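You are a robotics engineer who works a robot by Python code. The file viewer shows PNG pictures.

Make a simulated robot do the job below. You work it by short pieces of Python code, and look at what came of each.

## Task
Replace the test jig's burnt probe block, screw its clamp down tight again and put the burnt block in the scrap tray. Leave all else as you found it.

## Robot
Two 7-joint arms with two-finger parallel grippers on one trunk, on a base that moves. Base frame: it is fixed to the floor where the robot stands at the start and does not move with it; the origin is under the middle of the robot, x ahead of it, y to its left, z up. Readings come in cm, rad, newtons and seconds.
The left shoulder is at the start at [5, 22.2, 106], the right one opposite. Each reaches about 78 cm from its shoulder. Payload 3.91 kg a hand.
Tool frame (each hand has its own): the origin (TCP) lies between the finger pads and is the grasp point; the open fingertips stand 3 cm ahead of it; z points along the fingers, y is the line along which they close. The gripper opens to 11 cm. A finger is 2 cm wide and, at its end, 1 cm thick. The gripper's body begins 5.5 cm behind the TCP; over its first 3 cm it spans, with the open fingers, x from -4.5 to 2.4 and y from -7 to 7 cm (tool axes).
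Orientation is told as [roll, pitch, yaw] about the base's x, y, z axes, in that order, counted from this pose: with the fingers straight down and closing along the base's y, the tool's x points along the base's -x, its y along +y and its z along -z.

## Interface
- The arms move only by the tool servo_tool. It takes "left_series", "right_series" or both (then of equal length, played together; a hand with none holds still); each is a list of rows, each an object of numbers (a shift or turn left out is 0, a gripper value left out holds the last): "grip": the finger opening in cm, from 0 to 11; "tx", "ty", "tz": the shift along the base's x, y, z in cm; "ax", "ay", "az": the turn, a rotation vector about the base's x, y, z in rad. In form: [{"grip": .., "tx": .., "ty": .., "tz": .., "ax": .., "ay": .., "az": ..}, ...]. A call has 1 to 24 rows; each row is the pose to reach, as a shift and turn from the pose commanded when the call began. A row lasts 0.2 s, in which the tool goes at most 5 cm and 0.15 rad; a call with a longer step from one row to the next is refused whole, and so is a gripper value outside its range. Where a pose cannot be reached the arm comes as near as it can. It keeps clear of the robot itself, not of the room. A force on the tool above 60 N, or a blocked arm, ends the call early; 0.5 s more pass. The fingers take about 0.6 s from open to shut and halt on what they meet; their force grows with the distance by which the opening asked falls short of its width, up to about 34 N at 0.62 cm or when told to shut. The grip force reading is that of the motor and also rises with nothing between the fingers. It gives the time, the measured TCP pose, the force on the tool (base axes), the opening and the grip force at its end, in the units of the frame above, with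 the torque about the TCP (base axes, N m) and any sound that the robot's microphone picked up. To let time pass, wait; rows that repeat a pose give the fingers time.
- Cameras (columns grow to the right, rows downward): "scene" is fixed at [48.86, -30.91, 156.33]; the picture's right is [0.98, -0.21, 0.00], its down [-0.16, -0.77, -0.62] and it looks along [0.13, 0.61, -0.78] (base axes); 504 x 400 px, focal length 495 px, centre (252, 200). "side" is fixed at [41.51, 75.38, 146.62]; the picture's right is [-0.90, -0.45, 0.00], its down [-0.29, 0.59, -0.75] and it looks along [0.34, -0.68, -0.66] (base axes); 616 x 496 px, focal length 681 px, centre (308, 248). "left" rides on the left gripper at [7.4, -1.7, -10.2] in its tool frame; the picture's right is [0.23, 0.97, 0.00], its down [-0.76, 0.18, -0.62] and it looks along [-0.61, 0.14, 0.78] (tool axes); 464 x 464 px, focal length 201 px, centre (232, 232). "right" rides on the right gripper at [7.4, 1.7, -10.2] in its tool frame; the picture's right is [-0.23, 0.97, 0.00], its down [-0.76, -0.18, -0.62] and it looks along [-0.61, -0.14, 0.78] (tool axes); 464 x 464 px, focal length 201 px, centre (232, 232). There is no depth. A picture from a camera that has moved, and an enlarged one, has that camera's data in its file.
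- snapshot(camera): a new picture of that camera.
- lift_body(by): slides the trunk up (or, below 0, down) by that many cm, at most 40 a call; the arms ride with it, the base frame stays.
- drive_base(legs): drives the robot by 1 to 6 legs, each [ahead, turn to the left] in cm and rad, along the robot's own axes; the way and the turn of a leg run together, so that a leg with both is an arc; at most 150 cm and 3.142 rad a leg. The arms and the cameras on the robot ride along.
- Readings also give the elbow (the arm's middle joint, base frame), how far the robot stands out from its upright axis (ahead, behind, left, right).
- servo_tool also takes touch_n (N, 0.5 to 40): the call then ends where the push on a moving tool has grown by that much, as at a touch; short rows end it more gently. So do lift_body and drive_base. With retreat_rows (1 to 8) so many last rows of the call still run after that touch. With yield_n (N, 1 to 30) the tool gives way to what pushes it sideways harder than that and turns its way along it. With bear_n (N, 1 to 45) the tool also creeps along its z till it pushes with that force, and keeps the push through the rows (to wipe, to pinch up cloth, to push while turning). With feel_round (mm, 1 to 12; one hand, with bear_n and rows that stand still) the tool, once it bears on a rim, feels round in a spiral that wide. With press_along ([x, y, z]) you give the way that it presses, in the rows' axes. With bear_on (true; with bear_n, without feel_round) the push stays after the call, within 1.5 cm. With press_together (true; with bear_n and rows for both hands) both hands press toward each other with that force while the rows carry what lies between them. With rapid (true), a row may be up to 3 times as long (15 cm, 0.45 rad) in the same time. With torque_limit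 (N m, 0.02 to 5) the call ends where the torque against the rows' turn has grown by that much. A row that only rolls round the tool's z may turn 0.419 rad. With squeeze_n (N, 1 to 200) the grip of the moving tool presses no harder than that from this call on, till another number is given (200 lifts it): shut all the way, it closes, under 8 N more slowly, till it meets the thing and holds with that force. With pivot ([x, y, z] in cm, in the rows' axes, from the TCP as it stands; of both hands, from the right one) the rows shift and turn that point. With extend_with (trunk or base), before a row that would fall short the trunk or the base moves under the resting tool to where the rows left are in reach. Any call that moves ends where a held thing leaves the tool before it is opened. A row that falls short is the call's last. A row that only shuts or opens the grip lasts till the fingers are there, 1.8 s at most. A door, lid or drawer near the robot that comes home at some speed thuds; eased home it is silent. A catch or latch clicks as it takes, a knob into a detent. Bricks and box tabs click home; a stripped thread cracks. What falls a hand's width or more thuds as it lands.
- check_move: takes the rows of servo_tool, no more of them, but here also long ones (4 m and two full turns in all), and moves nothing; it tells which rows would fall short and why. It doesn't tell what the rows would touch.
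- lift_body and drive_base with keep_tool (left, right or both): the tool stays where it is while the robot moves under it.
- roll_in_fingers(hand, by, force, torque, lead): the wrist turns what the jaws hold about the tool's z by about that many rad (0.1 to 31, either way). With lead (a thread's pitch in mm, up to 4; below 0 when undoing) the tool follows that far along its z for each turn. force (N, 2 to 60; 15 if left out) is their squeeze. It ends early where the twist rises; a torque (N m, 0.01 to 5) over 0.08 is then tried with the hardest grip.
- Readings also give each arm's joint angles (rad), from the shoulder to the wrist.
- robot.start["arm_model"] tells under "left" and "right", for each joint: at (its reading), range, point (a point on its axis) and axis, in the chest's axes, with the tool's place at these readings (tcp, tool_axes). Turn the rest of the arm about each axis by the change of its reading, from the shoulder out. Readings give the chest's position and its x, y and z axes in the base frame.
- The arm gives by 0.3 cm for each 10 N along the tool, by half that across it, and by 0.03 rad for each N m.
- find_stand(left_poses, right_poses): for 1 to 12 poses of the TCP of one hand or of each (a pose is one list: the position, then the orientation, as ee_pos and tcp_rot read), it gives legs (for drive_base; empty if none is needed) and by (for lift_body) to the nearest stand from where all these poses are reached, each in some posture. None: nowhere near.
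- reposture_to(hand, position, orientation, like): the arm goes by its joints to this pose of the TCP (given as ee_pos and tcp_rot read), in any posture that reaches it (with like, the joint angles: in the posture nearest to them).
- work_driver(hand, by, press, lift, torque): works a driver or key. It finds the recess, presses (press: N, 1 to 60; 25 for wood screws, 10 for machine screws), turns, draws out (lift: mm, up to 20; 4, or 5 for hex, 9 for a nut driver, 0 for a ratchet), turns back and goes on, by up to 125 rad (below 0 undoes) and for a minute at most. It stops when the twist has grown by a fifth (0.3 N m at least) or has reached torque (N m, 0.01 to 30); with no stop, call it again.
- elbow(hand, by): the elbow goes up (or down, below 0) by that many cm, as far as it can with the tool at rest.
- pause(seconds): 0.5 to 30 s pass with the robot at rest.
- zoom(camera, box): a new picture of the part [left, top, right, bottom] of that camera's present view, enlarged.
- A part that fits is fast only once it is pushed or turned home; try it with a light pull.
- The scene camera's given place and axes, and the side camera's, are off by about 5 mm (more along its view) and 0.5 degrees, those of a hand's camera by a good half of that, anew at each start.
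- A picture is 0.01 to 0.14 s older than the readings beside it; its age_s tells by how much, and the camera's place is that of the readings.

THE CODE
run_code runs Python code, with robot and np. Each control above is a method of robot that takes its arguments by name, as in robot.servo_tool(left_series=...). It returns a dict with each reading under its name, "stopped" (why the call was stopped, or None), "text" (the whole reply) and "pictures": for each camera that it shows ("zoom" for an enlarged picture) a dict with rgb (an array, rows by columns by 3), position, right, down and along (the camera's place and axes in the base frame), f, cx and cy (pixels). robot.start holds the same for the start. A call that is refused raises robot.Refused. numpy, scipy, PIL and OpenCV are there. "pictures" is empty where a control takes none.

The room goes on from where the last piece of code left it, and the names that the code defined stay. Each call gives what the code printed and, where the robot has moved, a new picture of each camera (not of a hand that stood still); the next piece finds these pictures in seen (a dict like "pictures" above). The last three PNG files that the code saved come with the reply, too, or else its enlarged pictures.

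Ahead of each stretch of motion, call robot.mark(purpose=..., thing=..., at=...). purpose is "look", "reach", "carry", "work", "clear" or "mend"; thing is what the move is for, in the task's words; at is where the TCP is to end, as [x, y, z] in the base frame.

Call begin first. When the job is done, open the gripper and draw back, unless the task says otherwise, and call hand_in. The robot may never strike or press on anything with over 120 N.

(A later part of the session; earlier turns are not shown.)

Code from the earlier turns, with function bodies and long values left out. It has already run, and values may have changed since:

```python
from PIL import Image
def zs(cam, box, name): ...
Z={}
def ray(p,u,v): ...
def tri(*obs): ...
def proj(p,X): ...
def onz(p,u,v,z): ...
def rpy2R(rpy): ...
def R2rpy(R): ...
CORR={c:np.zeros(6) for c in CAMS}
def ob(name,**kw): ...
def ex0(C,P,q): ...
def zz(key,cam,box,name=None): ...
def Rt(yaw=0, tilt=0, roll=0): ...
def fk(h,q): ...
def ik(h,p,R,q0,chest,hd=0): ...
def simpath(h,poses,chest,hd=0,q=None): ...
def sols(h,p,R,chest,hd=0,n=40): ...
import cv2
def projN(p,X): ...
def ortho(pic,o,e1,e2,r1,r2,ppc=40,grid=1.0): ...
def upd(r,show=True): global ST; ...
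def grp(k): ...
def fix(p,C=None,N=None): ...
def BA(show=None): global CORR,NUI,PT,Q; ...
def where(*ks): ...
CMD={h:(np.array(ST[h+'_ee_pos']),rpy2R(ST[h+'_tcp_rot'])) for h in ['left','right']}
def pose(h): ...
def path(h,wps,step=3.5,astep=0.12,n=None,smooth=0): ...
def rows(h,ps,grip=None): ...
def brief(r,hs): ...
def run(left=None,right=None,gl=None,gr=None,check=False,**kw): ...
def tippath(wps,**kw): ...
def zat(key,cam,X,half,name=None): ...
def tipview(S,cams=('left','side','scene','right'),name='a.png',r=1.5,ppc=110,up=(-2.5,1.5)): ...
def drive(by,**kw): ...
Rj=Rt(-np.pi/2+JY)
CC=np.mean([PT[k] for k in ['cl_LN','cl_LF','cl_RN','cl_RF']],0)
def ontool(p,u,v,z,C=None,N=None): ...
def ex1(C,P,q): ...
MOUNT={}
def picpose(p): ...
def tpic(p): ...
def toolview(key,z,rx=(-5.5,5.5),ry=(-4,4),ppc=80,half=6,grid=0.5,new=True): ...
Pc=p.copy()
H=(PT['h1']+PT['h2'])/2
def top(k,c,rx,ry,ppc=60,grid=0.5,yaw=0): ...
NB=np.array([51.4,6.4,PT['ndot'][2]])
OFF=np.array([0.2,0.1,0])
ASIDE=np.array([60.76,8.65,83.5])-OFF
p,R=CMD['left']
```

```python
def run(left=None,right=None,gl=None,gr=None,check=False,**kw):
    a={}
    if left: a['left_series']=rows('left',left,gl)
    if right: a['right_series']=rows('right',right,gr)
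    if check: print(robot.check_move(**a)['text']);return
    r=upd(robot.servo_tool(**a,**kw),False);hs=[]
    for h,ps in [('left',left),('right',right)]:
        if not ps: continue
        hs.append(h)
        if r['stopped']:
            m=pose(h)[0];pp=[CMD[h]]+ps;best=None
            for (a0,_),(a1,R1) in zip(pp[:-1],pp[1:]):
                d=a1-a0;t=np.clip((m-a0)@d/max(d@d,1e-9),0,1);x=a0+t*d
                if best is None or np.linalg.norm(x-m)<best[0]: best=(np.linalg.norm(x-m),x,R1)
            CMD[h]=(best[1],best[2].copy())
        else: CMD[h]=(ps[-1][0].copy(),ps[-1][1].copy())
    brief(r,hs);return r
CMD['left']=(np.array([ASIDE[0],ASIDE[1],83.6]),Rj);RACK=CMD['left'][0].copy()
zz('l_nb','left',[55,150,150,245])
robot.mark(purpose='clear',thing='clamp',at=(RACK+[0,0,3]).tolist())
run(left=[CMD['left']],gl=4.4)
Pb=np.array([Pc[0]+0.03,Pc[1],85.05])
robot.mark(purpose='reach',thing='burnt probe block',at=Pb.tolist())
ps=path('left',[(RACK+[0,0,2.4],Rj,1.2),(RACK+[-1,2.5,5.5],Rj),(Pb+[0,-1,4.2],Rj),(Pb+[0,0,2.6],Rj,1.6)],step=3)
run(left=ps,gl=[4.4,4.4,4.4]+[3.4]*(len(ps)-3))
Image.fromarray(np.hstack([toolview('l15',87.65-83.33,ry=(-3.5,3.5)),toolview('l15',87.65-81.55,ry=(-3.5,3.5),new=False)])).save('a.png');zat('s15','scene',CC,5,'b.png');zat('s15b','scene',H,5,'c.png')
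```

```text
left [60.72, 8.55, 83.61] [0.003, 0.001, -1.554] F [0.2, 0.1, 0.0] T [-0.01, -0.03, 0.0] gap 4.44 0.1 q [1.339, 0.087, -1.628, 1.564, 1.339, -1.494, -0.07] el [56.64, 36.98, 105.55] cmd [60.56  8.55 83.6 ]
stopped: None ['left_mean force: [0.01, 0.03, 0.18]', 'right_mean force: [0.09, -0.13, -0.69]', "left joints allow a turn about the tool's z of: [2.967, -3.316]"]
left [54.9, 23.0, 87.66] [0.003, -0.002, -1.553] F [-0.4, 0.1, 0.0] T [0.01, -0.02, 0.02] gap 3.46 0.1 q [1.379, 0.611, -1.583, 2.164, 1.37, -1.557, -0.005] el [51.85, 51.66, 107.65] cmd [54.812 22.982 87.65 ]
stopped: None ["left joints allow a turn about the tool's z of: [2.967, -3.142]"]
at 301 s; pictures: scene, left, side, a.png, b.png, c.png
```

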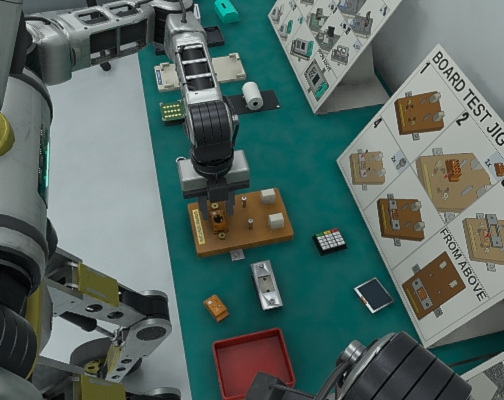

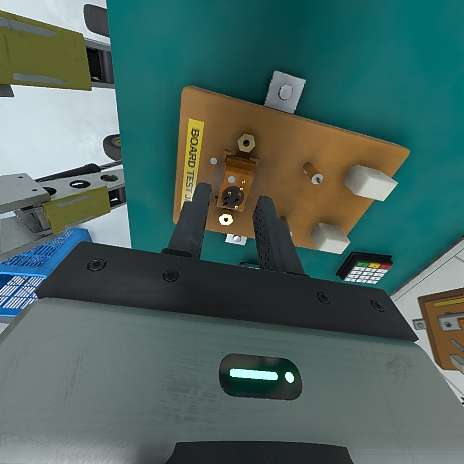

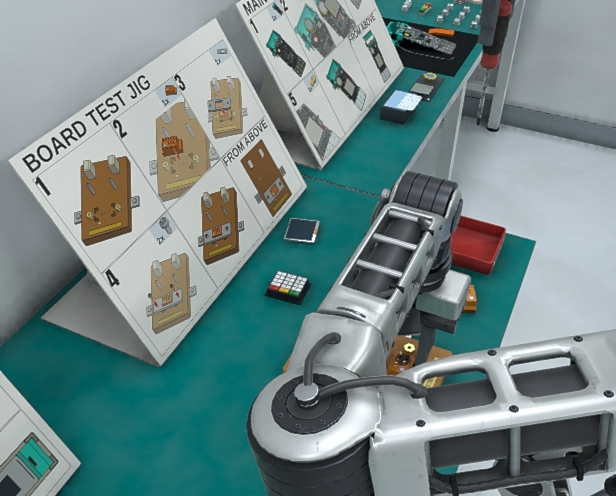

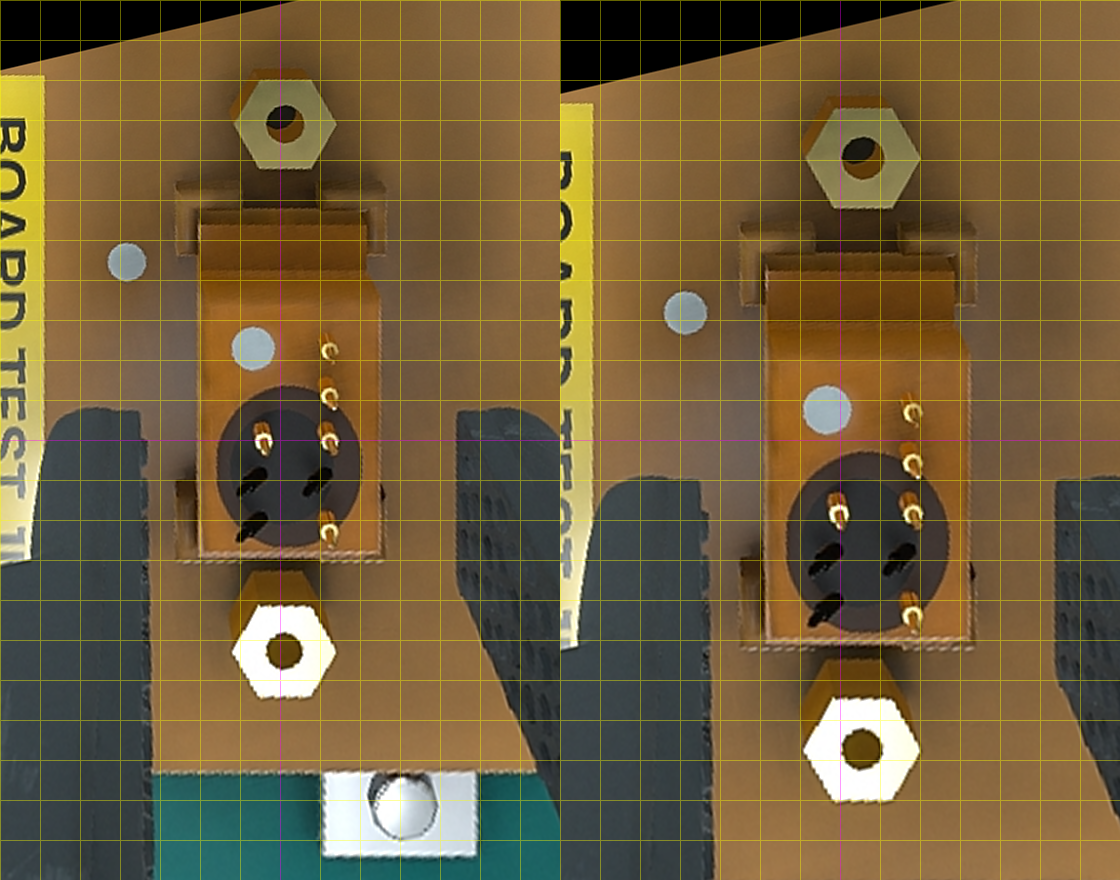

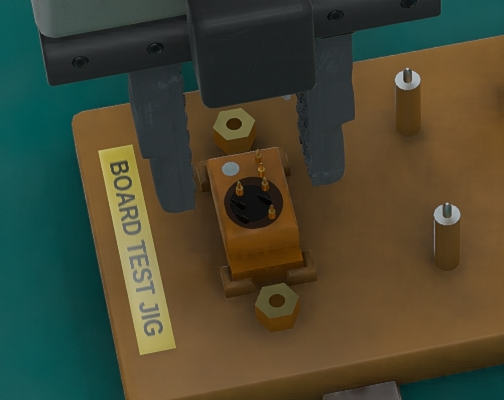

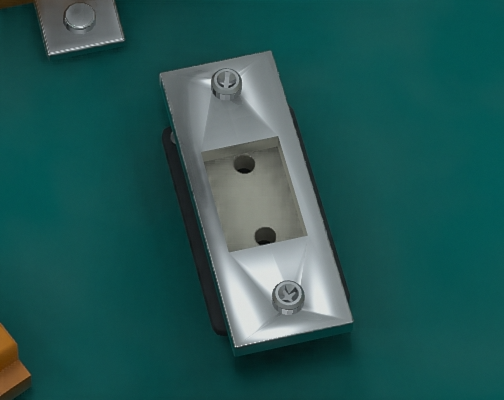

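```python
Pb=Pb+[0.03,0.03,0]
r=run(left=path('left',[(Pb,Rj)],step=1.0),touch_n=4)
if not r['stopped']:
    toolview('l16a',1.72,half=5)
    run(left=[CMD['left']]*2,gl=0,squeeze_n=15)
Image.fromarray(np.hstack([toolview('l16a',1.72,ry=(-3.5,3.5),new=False),toolview('l16',1.72,ry=(-3.5,3.5),half=5)])).save('a.png');zat('s16','scene',CC,5,'b.png')
```

```text
left [54.79, 23.03, 84.88] [0.003, 0.0, -1.552] F [-0.1, -0.1, 1.0] T [0.02, 0.02, 0.03] gap 3.46 0.1 q [1.328, 0.606, -1.623, 2.14, 1.297, -1.518, -0.016] el [52.03, 51.79, 105.99] cmd [54.842 23.012 85.05 ]
stopped: None ["left joints allow a turn about the tool's z of: [2.967, -3.142]"]
left [54.97, 22.96, 84.9] [0.001, 0.003, -1.551] F [0.8, -0.6, 0.9] T [-0.01, -0.03, -0.01] gap 2.14 13.2 q [1.328, 0.604, -1.623, 2.133, 1.302, -1.518, -0.019] el [51.95, 51.57, 105.89] cmd [54.842 23.012 85.05 ]
stopped: None ['left_mean force: [0.47, 0.17, -0.08]', 'right_mean force: [-0.04, 0.05, -0.97]', "left joints allow a turn about the tool's z of: [2.967, -3.142]"]
at 304 s; pictures: scene, left, side, a.png, b.png
```

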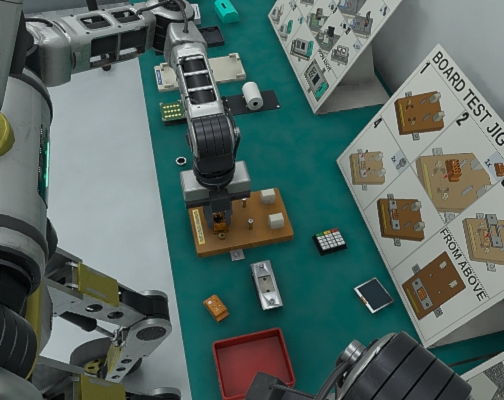

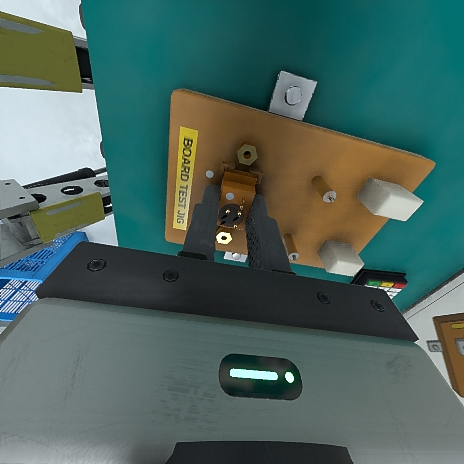

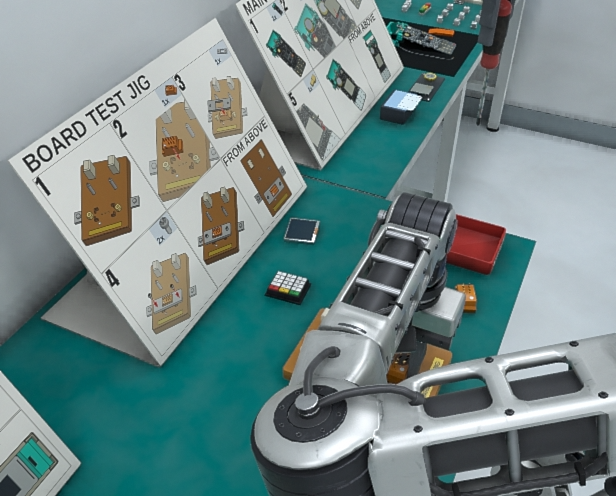

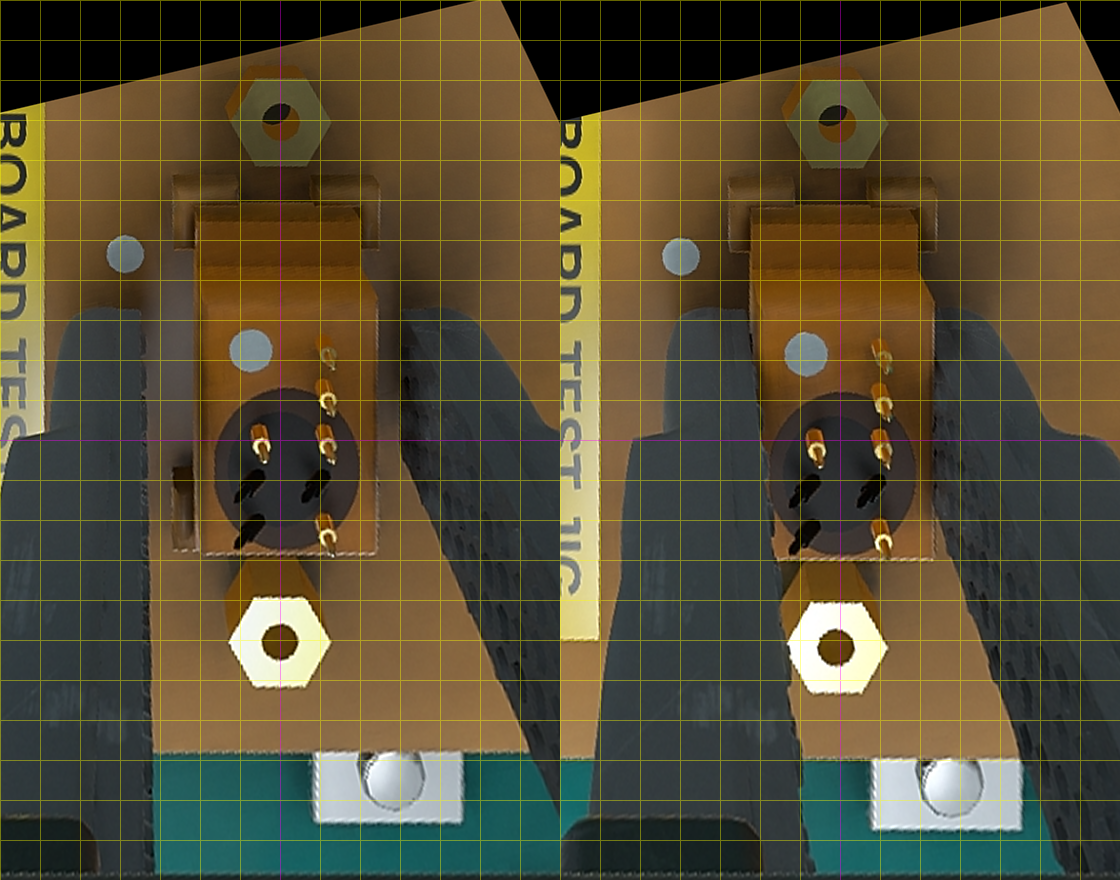

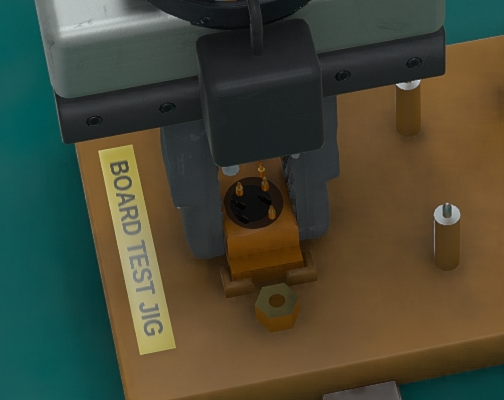

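```python
TR=np.array([55.0,-4.2,83.6])
robot.mark(purpose='carry',thing='burnt probe block',at=TR.tolist())
r=run(left=path('left',[(Pb+[0,0,1.2],Rj)],step=0.4),touch_n=6)
if not r['stopped']:
    toolview('l17',1.72,half=5)
    ps=path('left',[(Pb+[0,0,2.5],Rj,1.3),(Pb+[0,-4,4],Rj),(TR+[0,2,5.2],Rj),(TR+[0,0,3.4],Rj,2),(TR+[0,0,0.9],Rj,1.5)],step=3.5)
    t=robot.check_move(left_series=rows('left',ps))['text'];print(t)
    if t.startswith('every'):
        run(left=ps)
        r=run(left=path('left',[(TR+[0,0,-0.5],Rj)],step=0.2),touch_n=2.5)
zat('s17','scene',CC,5,'b.png');zat('s17b','scene',TR-[0,0,2],8,'a.png')
```

```text
left [54.97, 23.0, 86.26] [-0.001, 0.001, -1.551] F [-0.3, 0.9, -0.7] T [0.01, 0.0, 0.0] gap 2.16 13.3 q [1.351, 0.609, -1.6, 2.145, 1.335, -1.539, -0.017] el [52.34, 51.48, 106.51] cmd [54.842 23.012 86.25 ]
stopped: None ["left joints allow a turn about the tool's z of: [2.967, -3.142]"]
every row is in reach
left [55.06, -4.23, 84.3] [-0.001, 0.001, -1.551] F [0.0, 0.1, -1.0] T [0.04, 0.04, 0.04] gap 2.16 13.4 q [1.316, -0.34, -1.627, 1.248, 1.333, -1.525, 0.04] el [53.99, 24.47, 104.98] cmd [55.  -4.2 84.5]
stopped: None ["left joints allow a turn about the tool's z of: [2.967, -2.967]"]
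left [55.22, -4.23, 83.79] [0.001, 0.001, -1.551] F [0.5, 0.5, 0.6] T [-0.03, 0.0, -0.01] gap 2.16 13.0 q [1.321, -0.342, -1.653, 1.241, 1.347, -1.497, 0.04] el [53.69, 24.3, 105.25] cmd [55.   -4.2  83.79]
stopped: stopped in row 6 (left hand): the force on the tool changed by as much as was asked; the commanded pose now lies on the row's line, as far along as the tool got ["left joints allow a turn about the tool's z of: [2.967, -2.967]", "stopped in row 6 (left hand): the force on the tool changed by as much as was asked; the commanded pose now lies on the row's line, as far along as the tool got"]
at 310 s; pictures: scene, left, side, b.png, a.png
```

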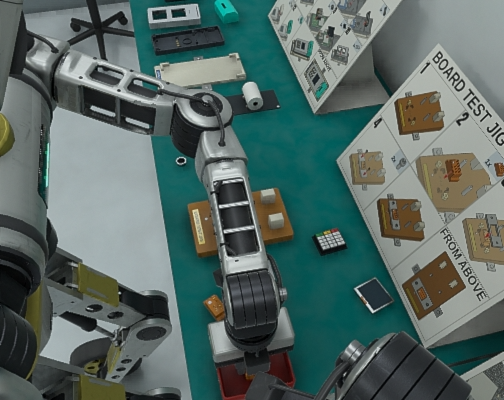

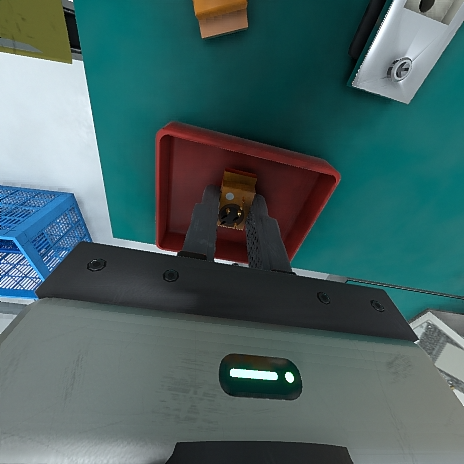

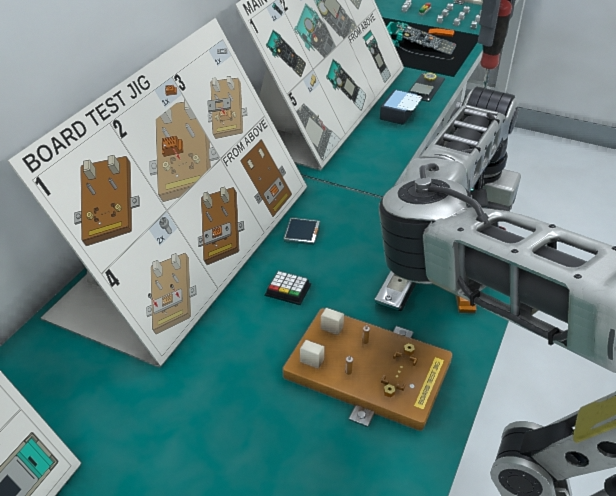

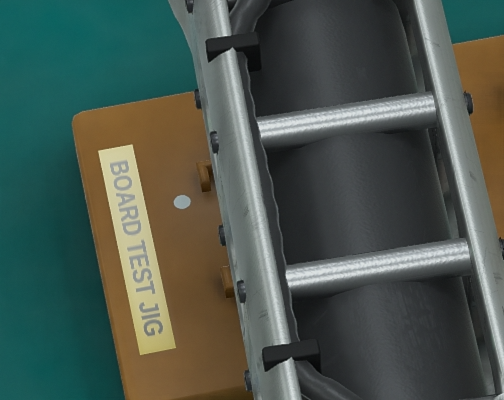

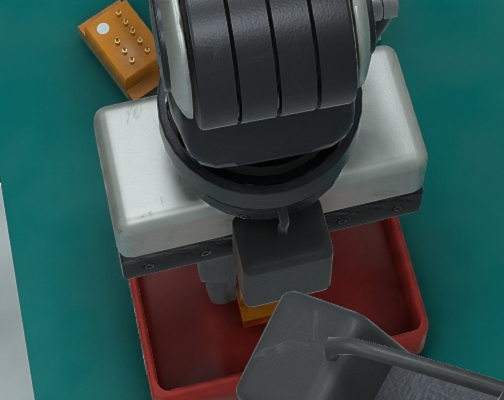

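```python
zat('d18','side',CC,5,'b.png')
p=CMD['left'][0].copy()
robot.mark(purpose='clear',thing='burnt probe block',at=(p+[0,0,4]).tolist())
run(left=[CMD['left']],gl=3.6)
Rn=Rt(-np.pi/2+0.428);Pn=np.array([51.565-0.15,6.426-0.03,83.47])
robot.mark(purpose='reach',thing='new probe block',at=Pn.tolist())
ps=path('left',[(p+[0,0,3.4],Rj,1.7),(p+[-1,3,4.8],Rt(-1.45)),(Pn+[0,-1,4.6],Rn),(Pn+[0,0,2.6],Rn,1.5)],step=2.8)
run(left=ps)
Image.fromarray(np.hstack([toolview('l15',4.32,ry=(-3.5,3.5),new=False),toolview('l18',4.32,ry=(-3.5,3.5),half=5)])).save('a.png')
```

```text
left [55.23, -4.22, 83.78] [0.001, 0.001, -1.551] F [-0.5, -0.1, 0.0] T [-0.06, 0.0, 0.01] gap 3.55 0.1 q [1.321, -0.342, -1.653, 1.241, 1.347, -1.497, 0.04] el [53.69, 24.3, 105.25] cmd [55.   -4.2  83.79]
stopped: None ['left_mean force: [0.08, 0.29, 0.07]', 'right_mean force: [-0.01, -0.13, -1.03]', "left joints allow a turn about the tool's z of: [2.967, -2.967]"]
left [51.49, 6.58, 85.83] [-0.005, -0.003, -1.143] F [0.0, 0.0, -0.7] T [0.02, -0.01, 0.02] gap 3.55 0.0 q [1.33, 0.024, -1.613, 1.826, 1.326, -1.581, 0.653] el [56.5, 35.08, 104.87] cmd [51.415  6.396 86.07 ]
stopped: None ["left joints allow a turn about the tool's z of: [3.665, -2.443]"]
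at 312 s; pictures: scene, left, side, b.png, a.png
```

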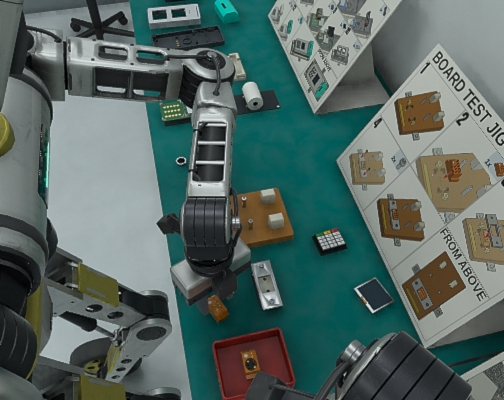

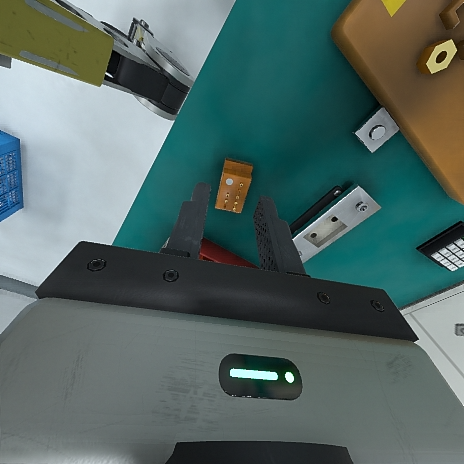

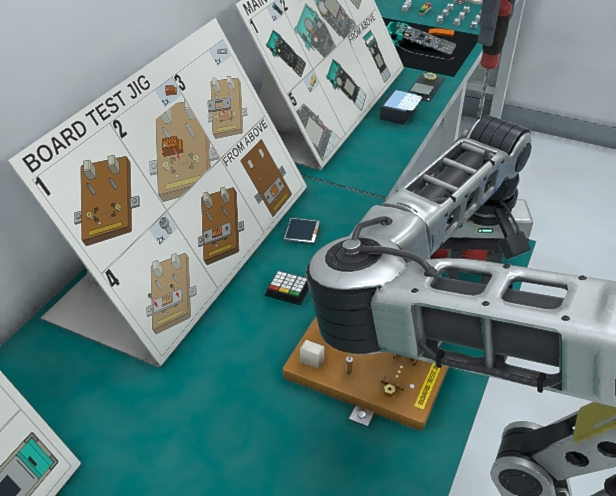

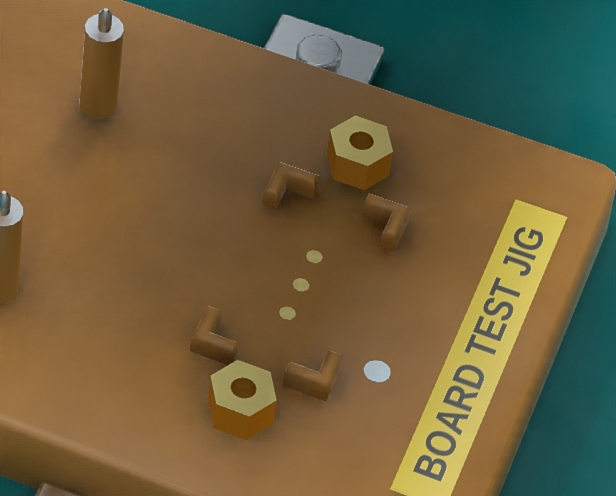

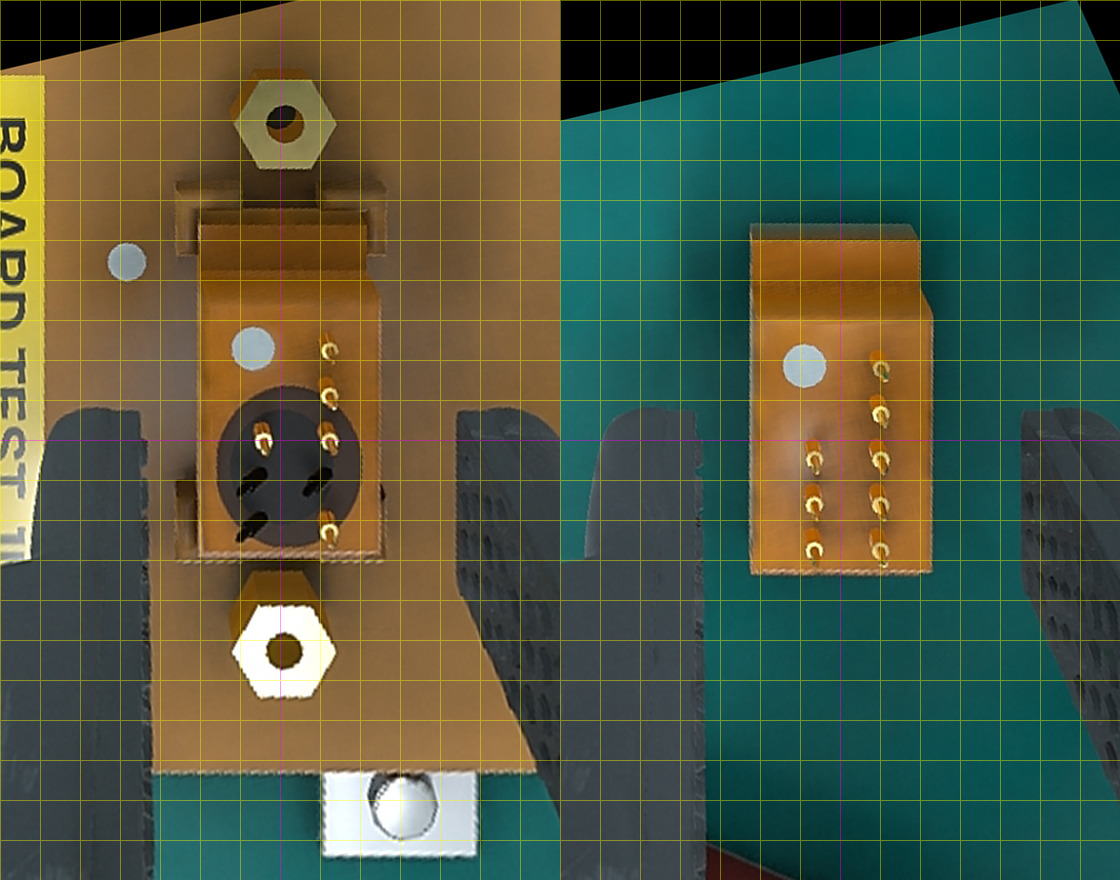

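```python
Pn=Pn+Rn@[-0.13,-0.07,0]
r=run(left=path('left',[(Pn,Rn)],step=1.0),touch_n=4)
if not r['stopped']: run(left=[CMD['left']]*2,gl=0,squeeze_n=18)
Image.fromarray(np.hstack([toolview('l17',1.72,ry=(-3.5,3.5),new=False),toolview('l19',1.72,ry=(-3.5,3.5),half=5)])).save('a.png')
def blob(key,z,c,rad=0.45,mode='white',ppc=160):
    im=toolview(key,z,(c[0]-rad,c[0]+rad),(c[1]-rad,c[1]+rad),ppc,grid=0,new=False).astype(float)
    f=im[...,2]-0.6*im[...,0] if mode=='white' else -im[...,1]
    n=f.shape[0];yy,xx=np.mgrid[:f.shape[0],:f.shape[1]];m=np.hypot(yy-n/2,xx-n/2)<n/2
    th=(np.percentile(f[m],12)+np.percentile(f[m],88))/2
    k,lab,st,cen=cv2.connectedComponentsWithStats(((f>th)&m).astype(np.uint8));i=lab[n//2,n//2] or 1+np.argmax(st[1:,4])
    return np.array([c[0]+rad-cen[i][1]/ppc,c[1]-rad+cen[i][0]/ppc,2*np.sqrt(st[i,4]/np.pi)/ppc])
for k in ['l16a','l16','l17','l19']: print(k,blob(k,1.72,(1.08,-0.42)))
```

```text
left [51.45, 6.35, 83.26] [-0.005, -0.001, -1.143] F [0.2, 0.4, 0.4] T [0.01, 0.0, 0.0] gap 3.55 0.0 q [1.285, 0.016, -1.66, 1.792, 1.274, -1.543, 0.642] el [55.88, 34.78, 103.78] cmd [51.405  6.249 83.47 ]
stopped: None ["left joints allow a turn about the tool's z of: [3.665, -2.618]"]
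left [51.41, 6.35, 83.25] [-0.005, -0.001, -1.143] F [-0.4, -0.6, -0.9] T [-0.02, 0.01, -0.04] gap 2.13 16.2 q [1.286, 0.014, -1.658, 1.792, 1.276, -1.545, 0.642] el [55.88, 34.78, 103.78] cmd [51.405  6.249 83.47 ]
stopped: None ['left_mean force: [0.12, -0.03, 0.2]', 'right_mean force: [0.26, 0.13, -0.82]', "left joints allow a turn about the tool's z of: [3.665, -2.618]"]
l16a [ 1.121 -0.368  0.543]
l16 [ 1.074 -0.427  0.55 ]
l17 [ 1.074 -0.429  0.551]
l19 [ 1.124 -0.436  0.543]
at 315 s; pictures: scene, left, side, a.png
```

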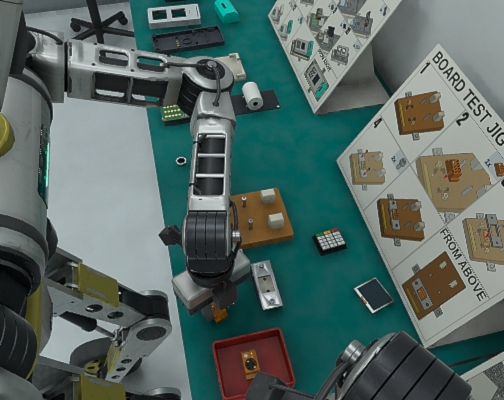

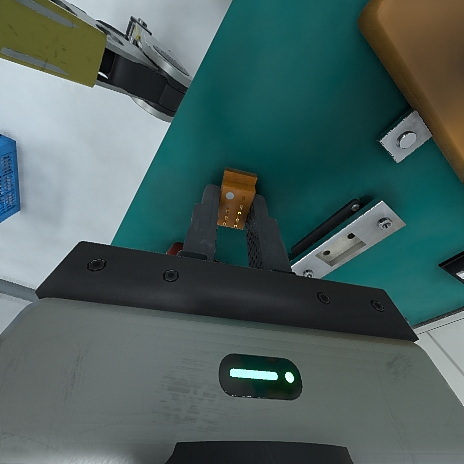

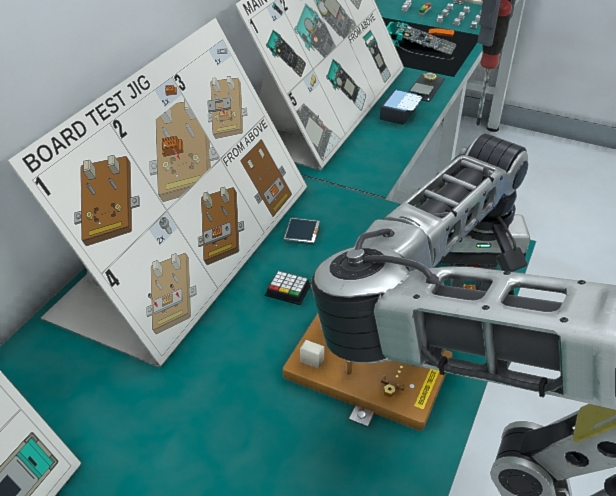

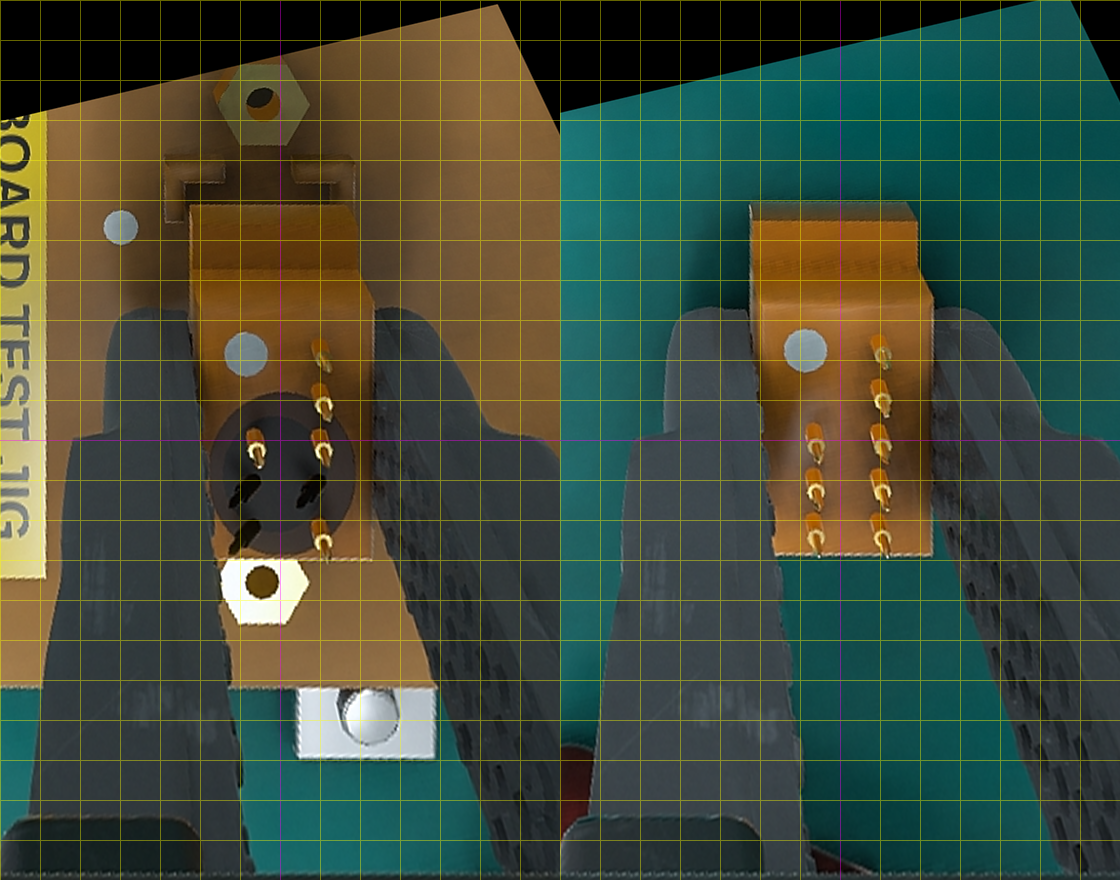

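```python
robot.mark(purpose='carry',thing='new probe block',at=Pb.tolist())
Pb2=Pb+[0,-0.04,0]
ps=path('left',[(Pn+[0,0,2.5],Rn,1.3),(Pn+[0.5,2.5,5.3],Rn),(Pb2+[0,-1.5,3.8],Rj),(Pb2+[0,0,2.2],Rj,1.5),(Pb2+[0,0,0.85],Rj,0.8)],step=2.8)
run(left=ps)
CAMT=fix(tpic(Z['l16']))['position']
def atz(xy,z0,z): return CAMT[:2]+(np.array(xy[:2])-CAMT[:2])*(z-CAMT[2])/(z0-CAMT[2])
def jigpos(key,z):
    a=blob(key,z,(3.6,0.08),0.42,'dark');b=blob(key,z,(-3.42,0.08),0.42,'dark');d=blob(key,z+0.75,(1.5,-2.12),0.5)
    print(key,a,b,d)
    return a,b,d
Image.fromarray(np.hstack([toolview('l16',2.7,ry=(-3,3),new=False),toolview('l17',3.9,ry=(-3,3),new=False),toolview('l20',3.55,ry=(-3,3),half=5.5)])).save('a.png')
jigpos('l16',2.7);jigpos('l17',3.9);jigpos('l20',3.55);print(blob('l20',1.72,(1.08,-0.42)));zat('s20','scene',CC,5,'b.png')
```

```text
left [54.95, 23.05, 85.77] [-0.002, 0.0, -1.55] F [0.6, -0.5, -0.9] T [-0.04, 0.02, -0.01] gap 2.13 16.2 q [1.349, 0.609, -1.613, 2.145, 1.328, -1.529, -0.014] el [51.99, 51.46, 106.5] cmd [54.842 22.972 85.9  ]
stopped: None ["left joints allow a turn about the tool's z of: [2.967, -3.142]"]
l16 [3.78  0.047 0.325] [-3.409  0.085  0.497] [ 1.558 -2.026  0.54 ]
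l17 [3.61  0.063 0.473] [-3.445  0.053  0.494] [ 1.497 -2.051  0.537]
l20 [3.761 0.116 0.333] [-3.358  0.138  0.49 ] [ 1.57  -1.945  0.536]
[ 1.122 -0.437  0.546]
at 318 s; pictures: scene, left, side, a.png, b.png
```

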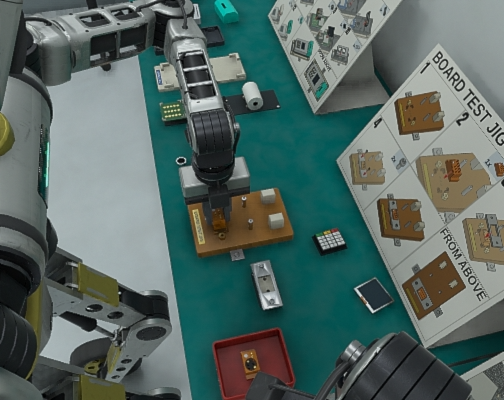

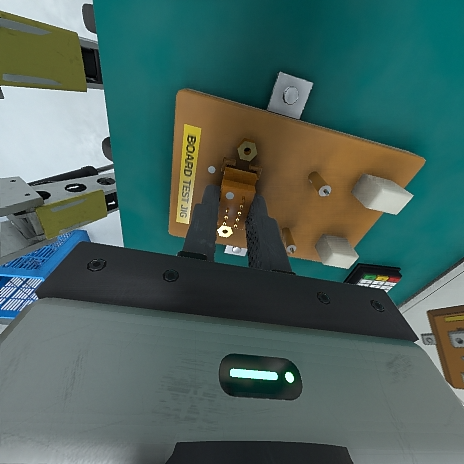

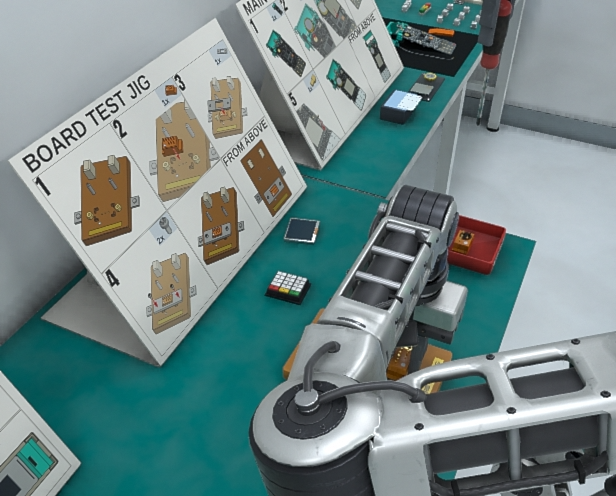

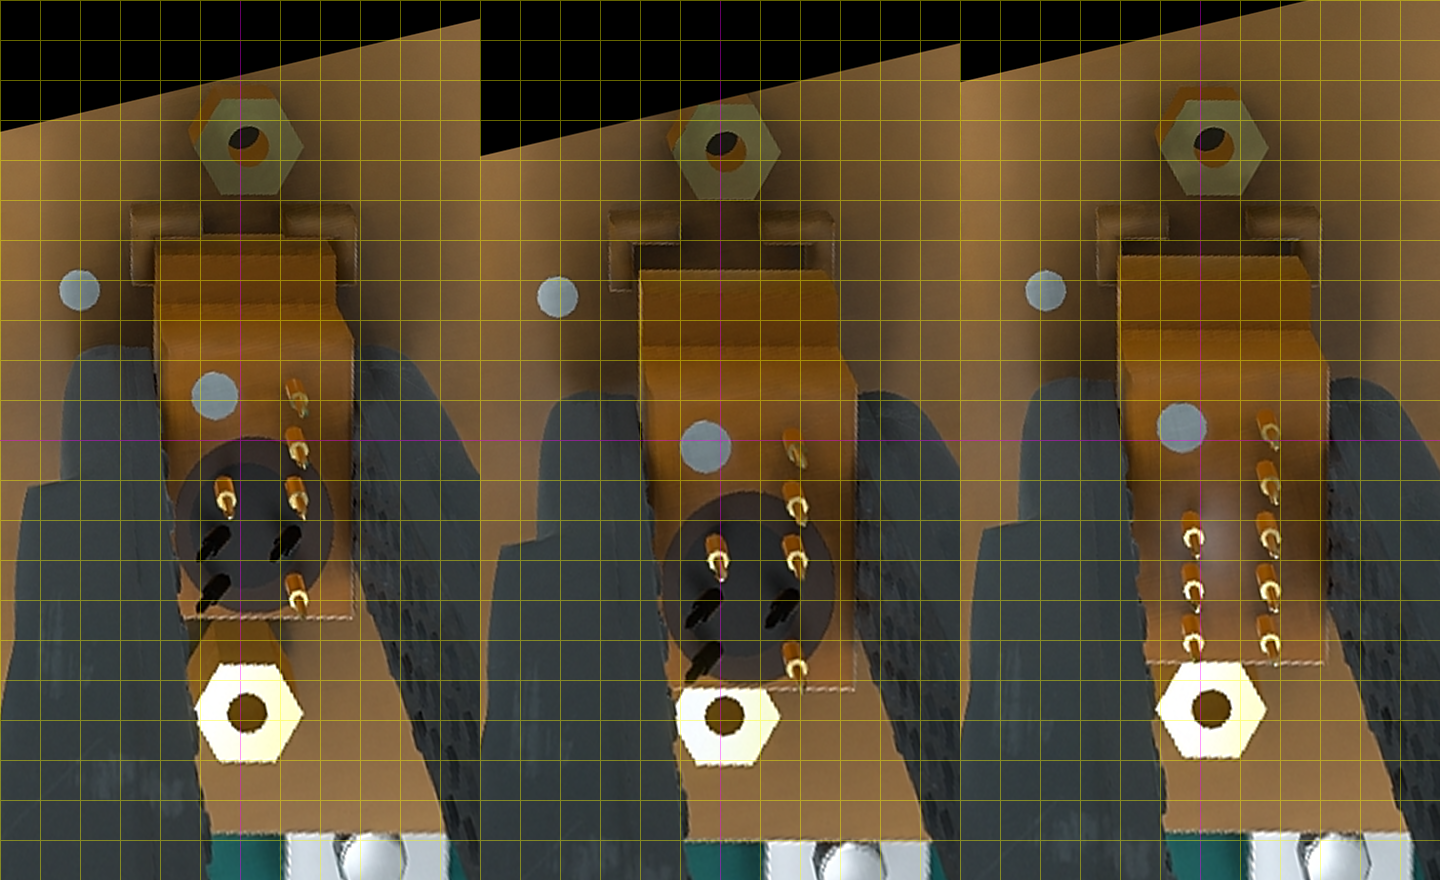

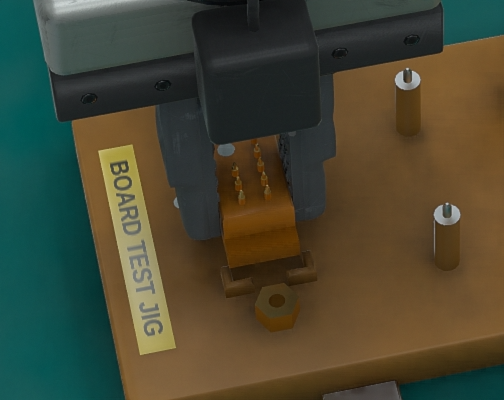

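```python
Pb2=Pb2+[0.06,-0.02,0]
r=run(left=[(Pb2+[0,0,z],Rj) for z in [0.7,0.55,0.42,0.3,0.2,0.1,0,-0.1,-0.2,-0.3]],touch_n=3.5)
Image.fromarray(np.hstack([toolview('l16',2.7,ry=(-3,3),new=False),toolview('l21',2.7,ry=(-3,3),half=5.5)])).save('a.png')
jigpos('l16',2.7);jigpos('l21',2.7);print(blob('l21',1.72,(1.08,-0.42)));zat('s21','scene',CC,5);Image.fromarray(np.hstack([Z['s16']['rgb'],Z['s21']['rgb']])).save('b.png')
```

```text
left [54.94, 22.94, 84.96] [-0.002, -0.002, -1.55] F [0.7, 0.1, 0.1] T [-0.05, 0.05, 0.03] gap 2.13 16.3 q [1.332, 0.606, -1.625, 2.133, 1.306, -1.515, -0.019] el [51.94, 51.49, 105.74] cmd [54.902 22.952 84.96 ]
stopped: stopped in row 10 (left hand): the force on the tool changed by as much as was asked; the commanded pose now lies on the row's line, as far along as the tool got ["left joints allow a turn about the tool's z of: [2.967, -3.142]", "stopped in row 10 (left hand): the force on the tool changed by as much as was asked; the commanded pose now lies on the row's line, as far along as the tool got"]
l16 [3.78  0.047 0.325] [-3.409  0.085  0.497] [ 1.558 -2.026  0.54 ]
l21 [3.794 0.02  0.325] [-3.365  0.043  0.493] [ 1.586 -2.052  0.538]
[ 1.122 -0.436  0.547]
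at 320 s; pictures: scene, left, side, a.png, b.png
```

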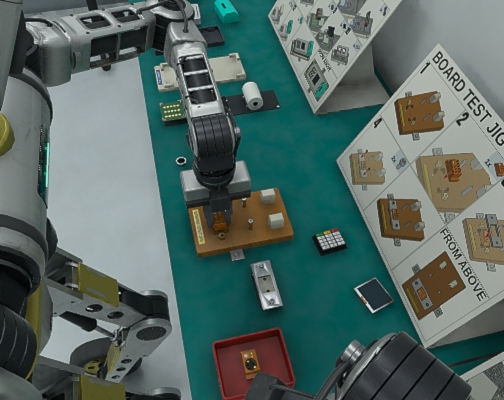

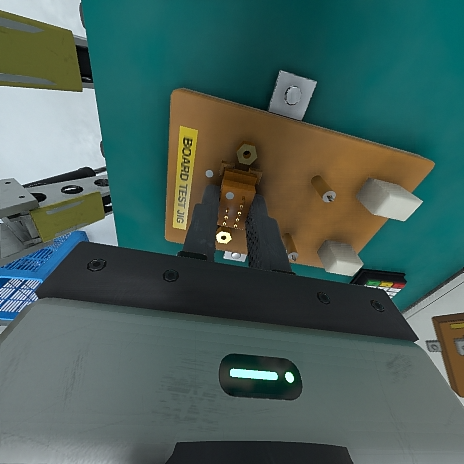

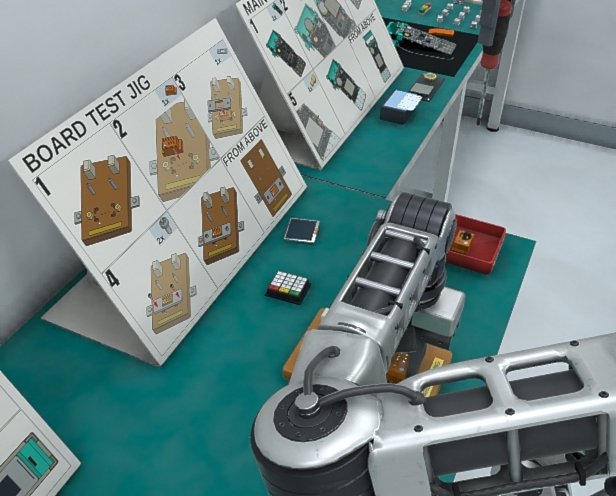

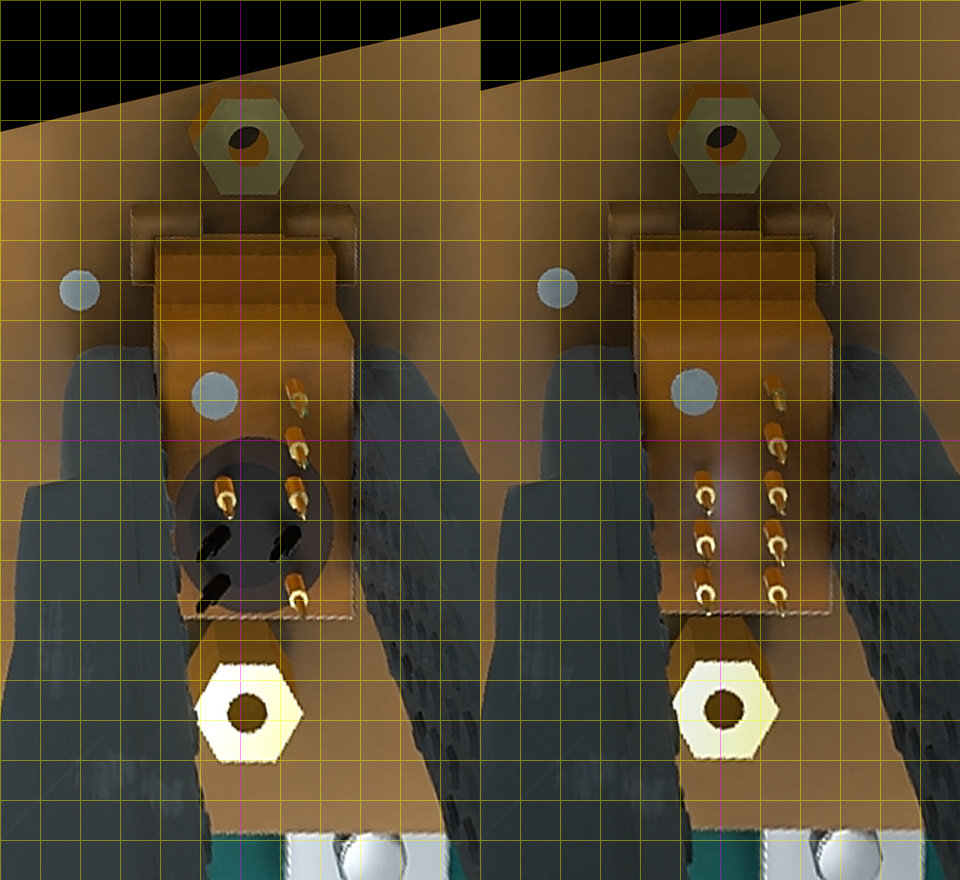

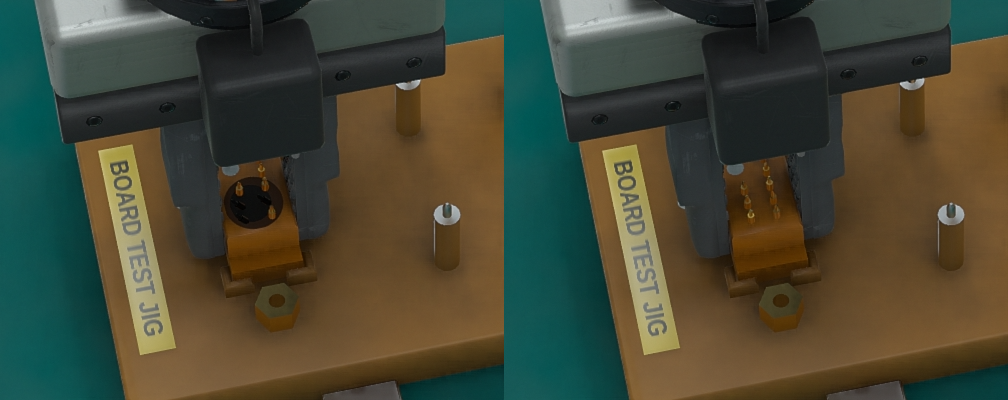

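```python
p=CMD['left'][0].copy()
robot.mark(purpose='clear',thing='new probe block',at=(p+[0,0,3]).tolist())
run(left=[CMD['left']],gl=3.4)
robot.mark(purpose='reach',thing='clamp',at=RACK.tolist())
ps=path('left',[(p+[0,0,2.8],Rj,1.4),(p+[0.3,-2.5,4.3],Rj),(RACK+[-0.4,1,4.5],Rj),(RACK+[0,0,2.0],Rj,1.4)],step=3)
run(left=ps,gl=4.6)
Image.fromarray(np.hstack([toolview('l13',1.95,ry=(-3,3),new=False),toolview('l22',3.95,ry=(-3,3))])).save('a.png');zat('s22','scene',CC,5,'b.png')
```

```text
left [54.94, 22.95, 84.95] [-0.003, -0.002, -1.559] F [-0.8, 0.0, 0.6] T [0.02, -0.03, 0.02] gap 3.47 0.0 q [1.332, 0.606, -1.625, 2.131, 1.306, -1.515, -0.03] el [51.8, 51.73, 106.2] cmd [54.902 22.952 84.96 ]
stopped: None ['left_mean force: [0.18, -0.18, 0.39]', 'right_mean force: [-0.24, 0.15, -0.89]', "left joints allow a turn about the tool's z of: [2.967, -3.142]"]
left [60.7, 8.57, 85.67] [-0.005, 0.0, -1.559] F [0.8, 0.0, 0.5] T [0.01, -0.01, -0.01] gap 4.65 0.1 q [1.368, 0.094, -1.595, 1.583, 1.372, -1.531, -0.072] el [56.34, 37.21, 106.31] cmd [60.56  8.55 85.6 ]
stopped: None ["left joints allow a turn about the tool's z of: [2.967, -3.316]"]
at 323 s; pictures: scene, left, side, a.png, b.png
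```

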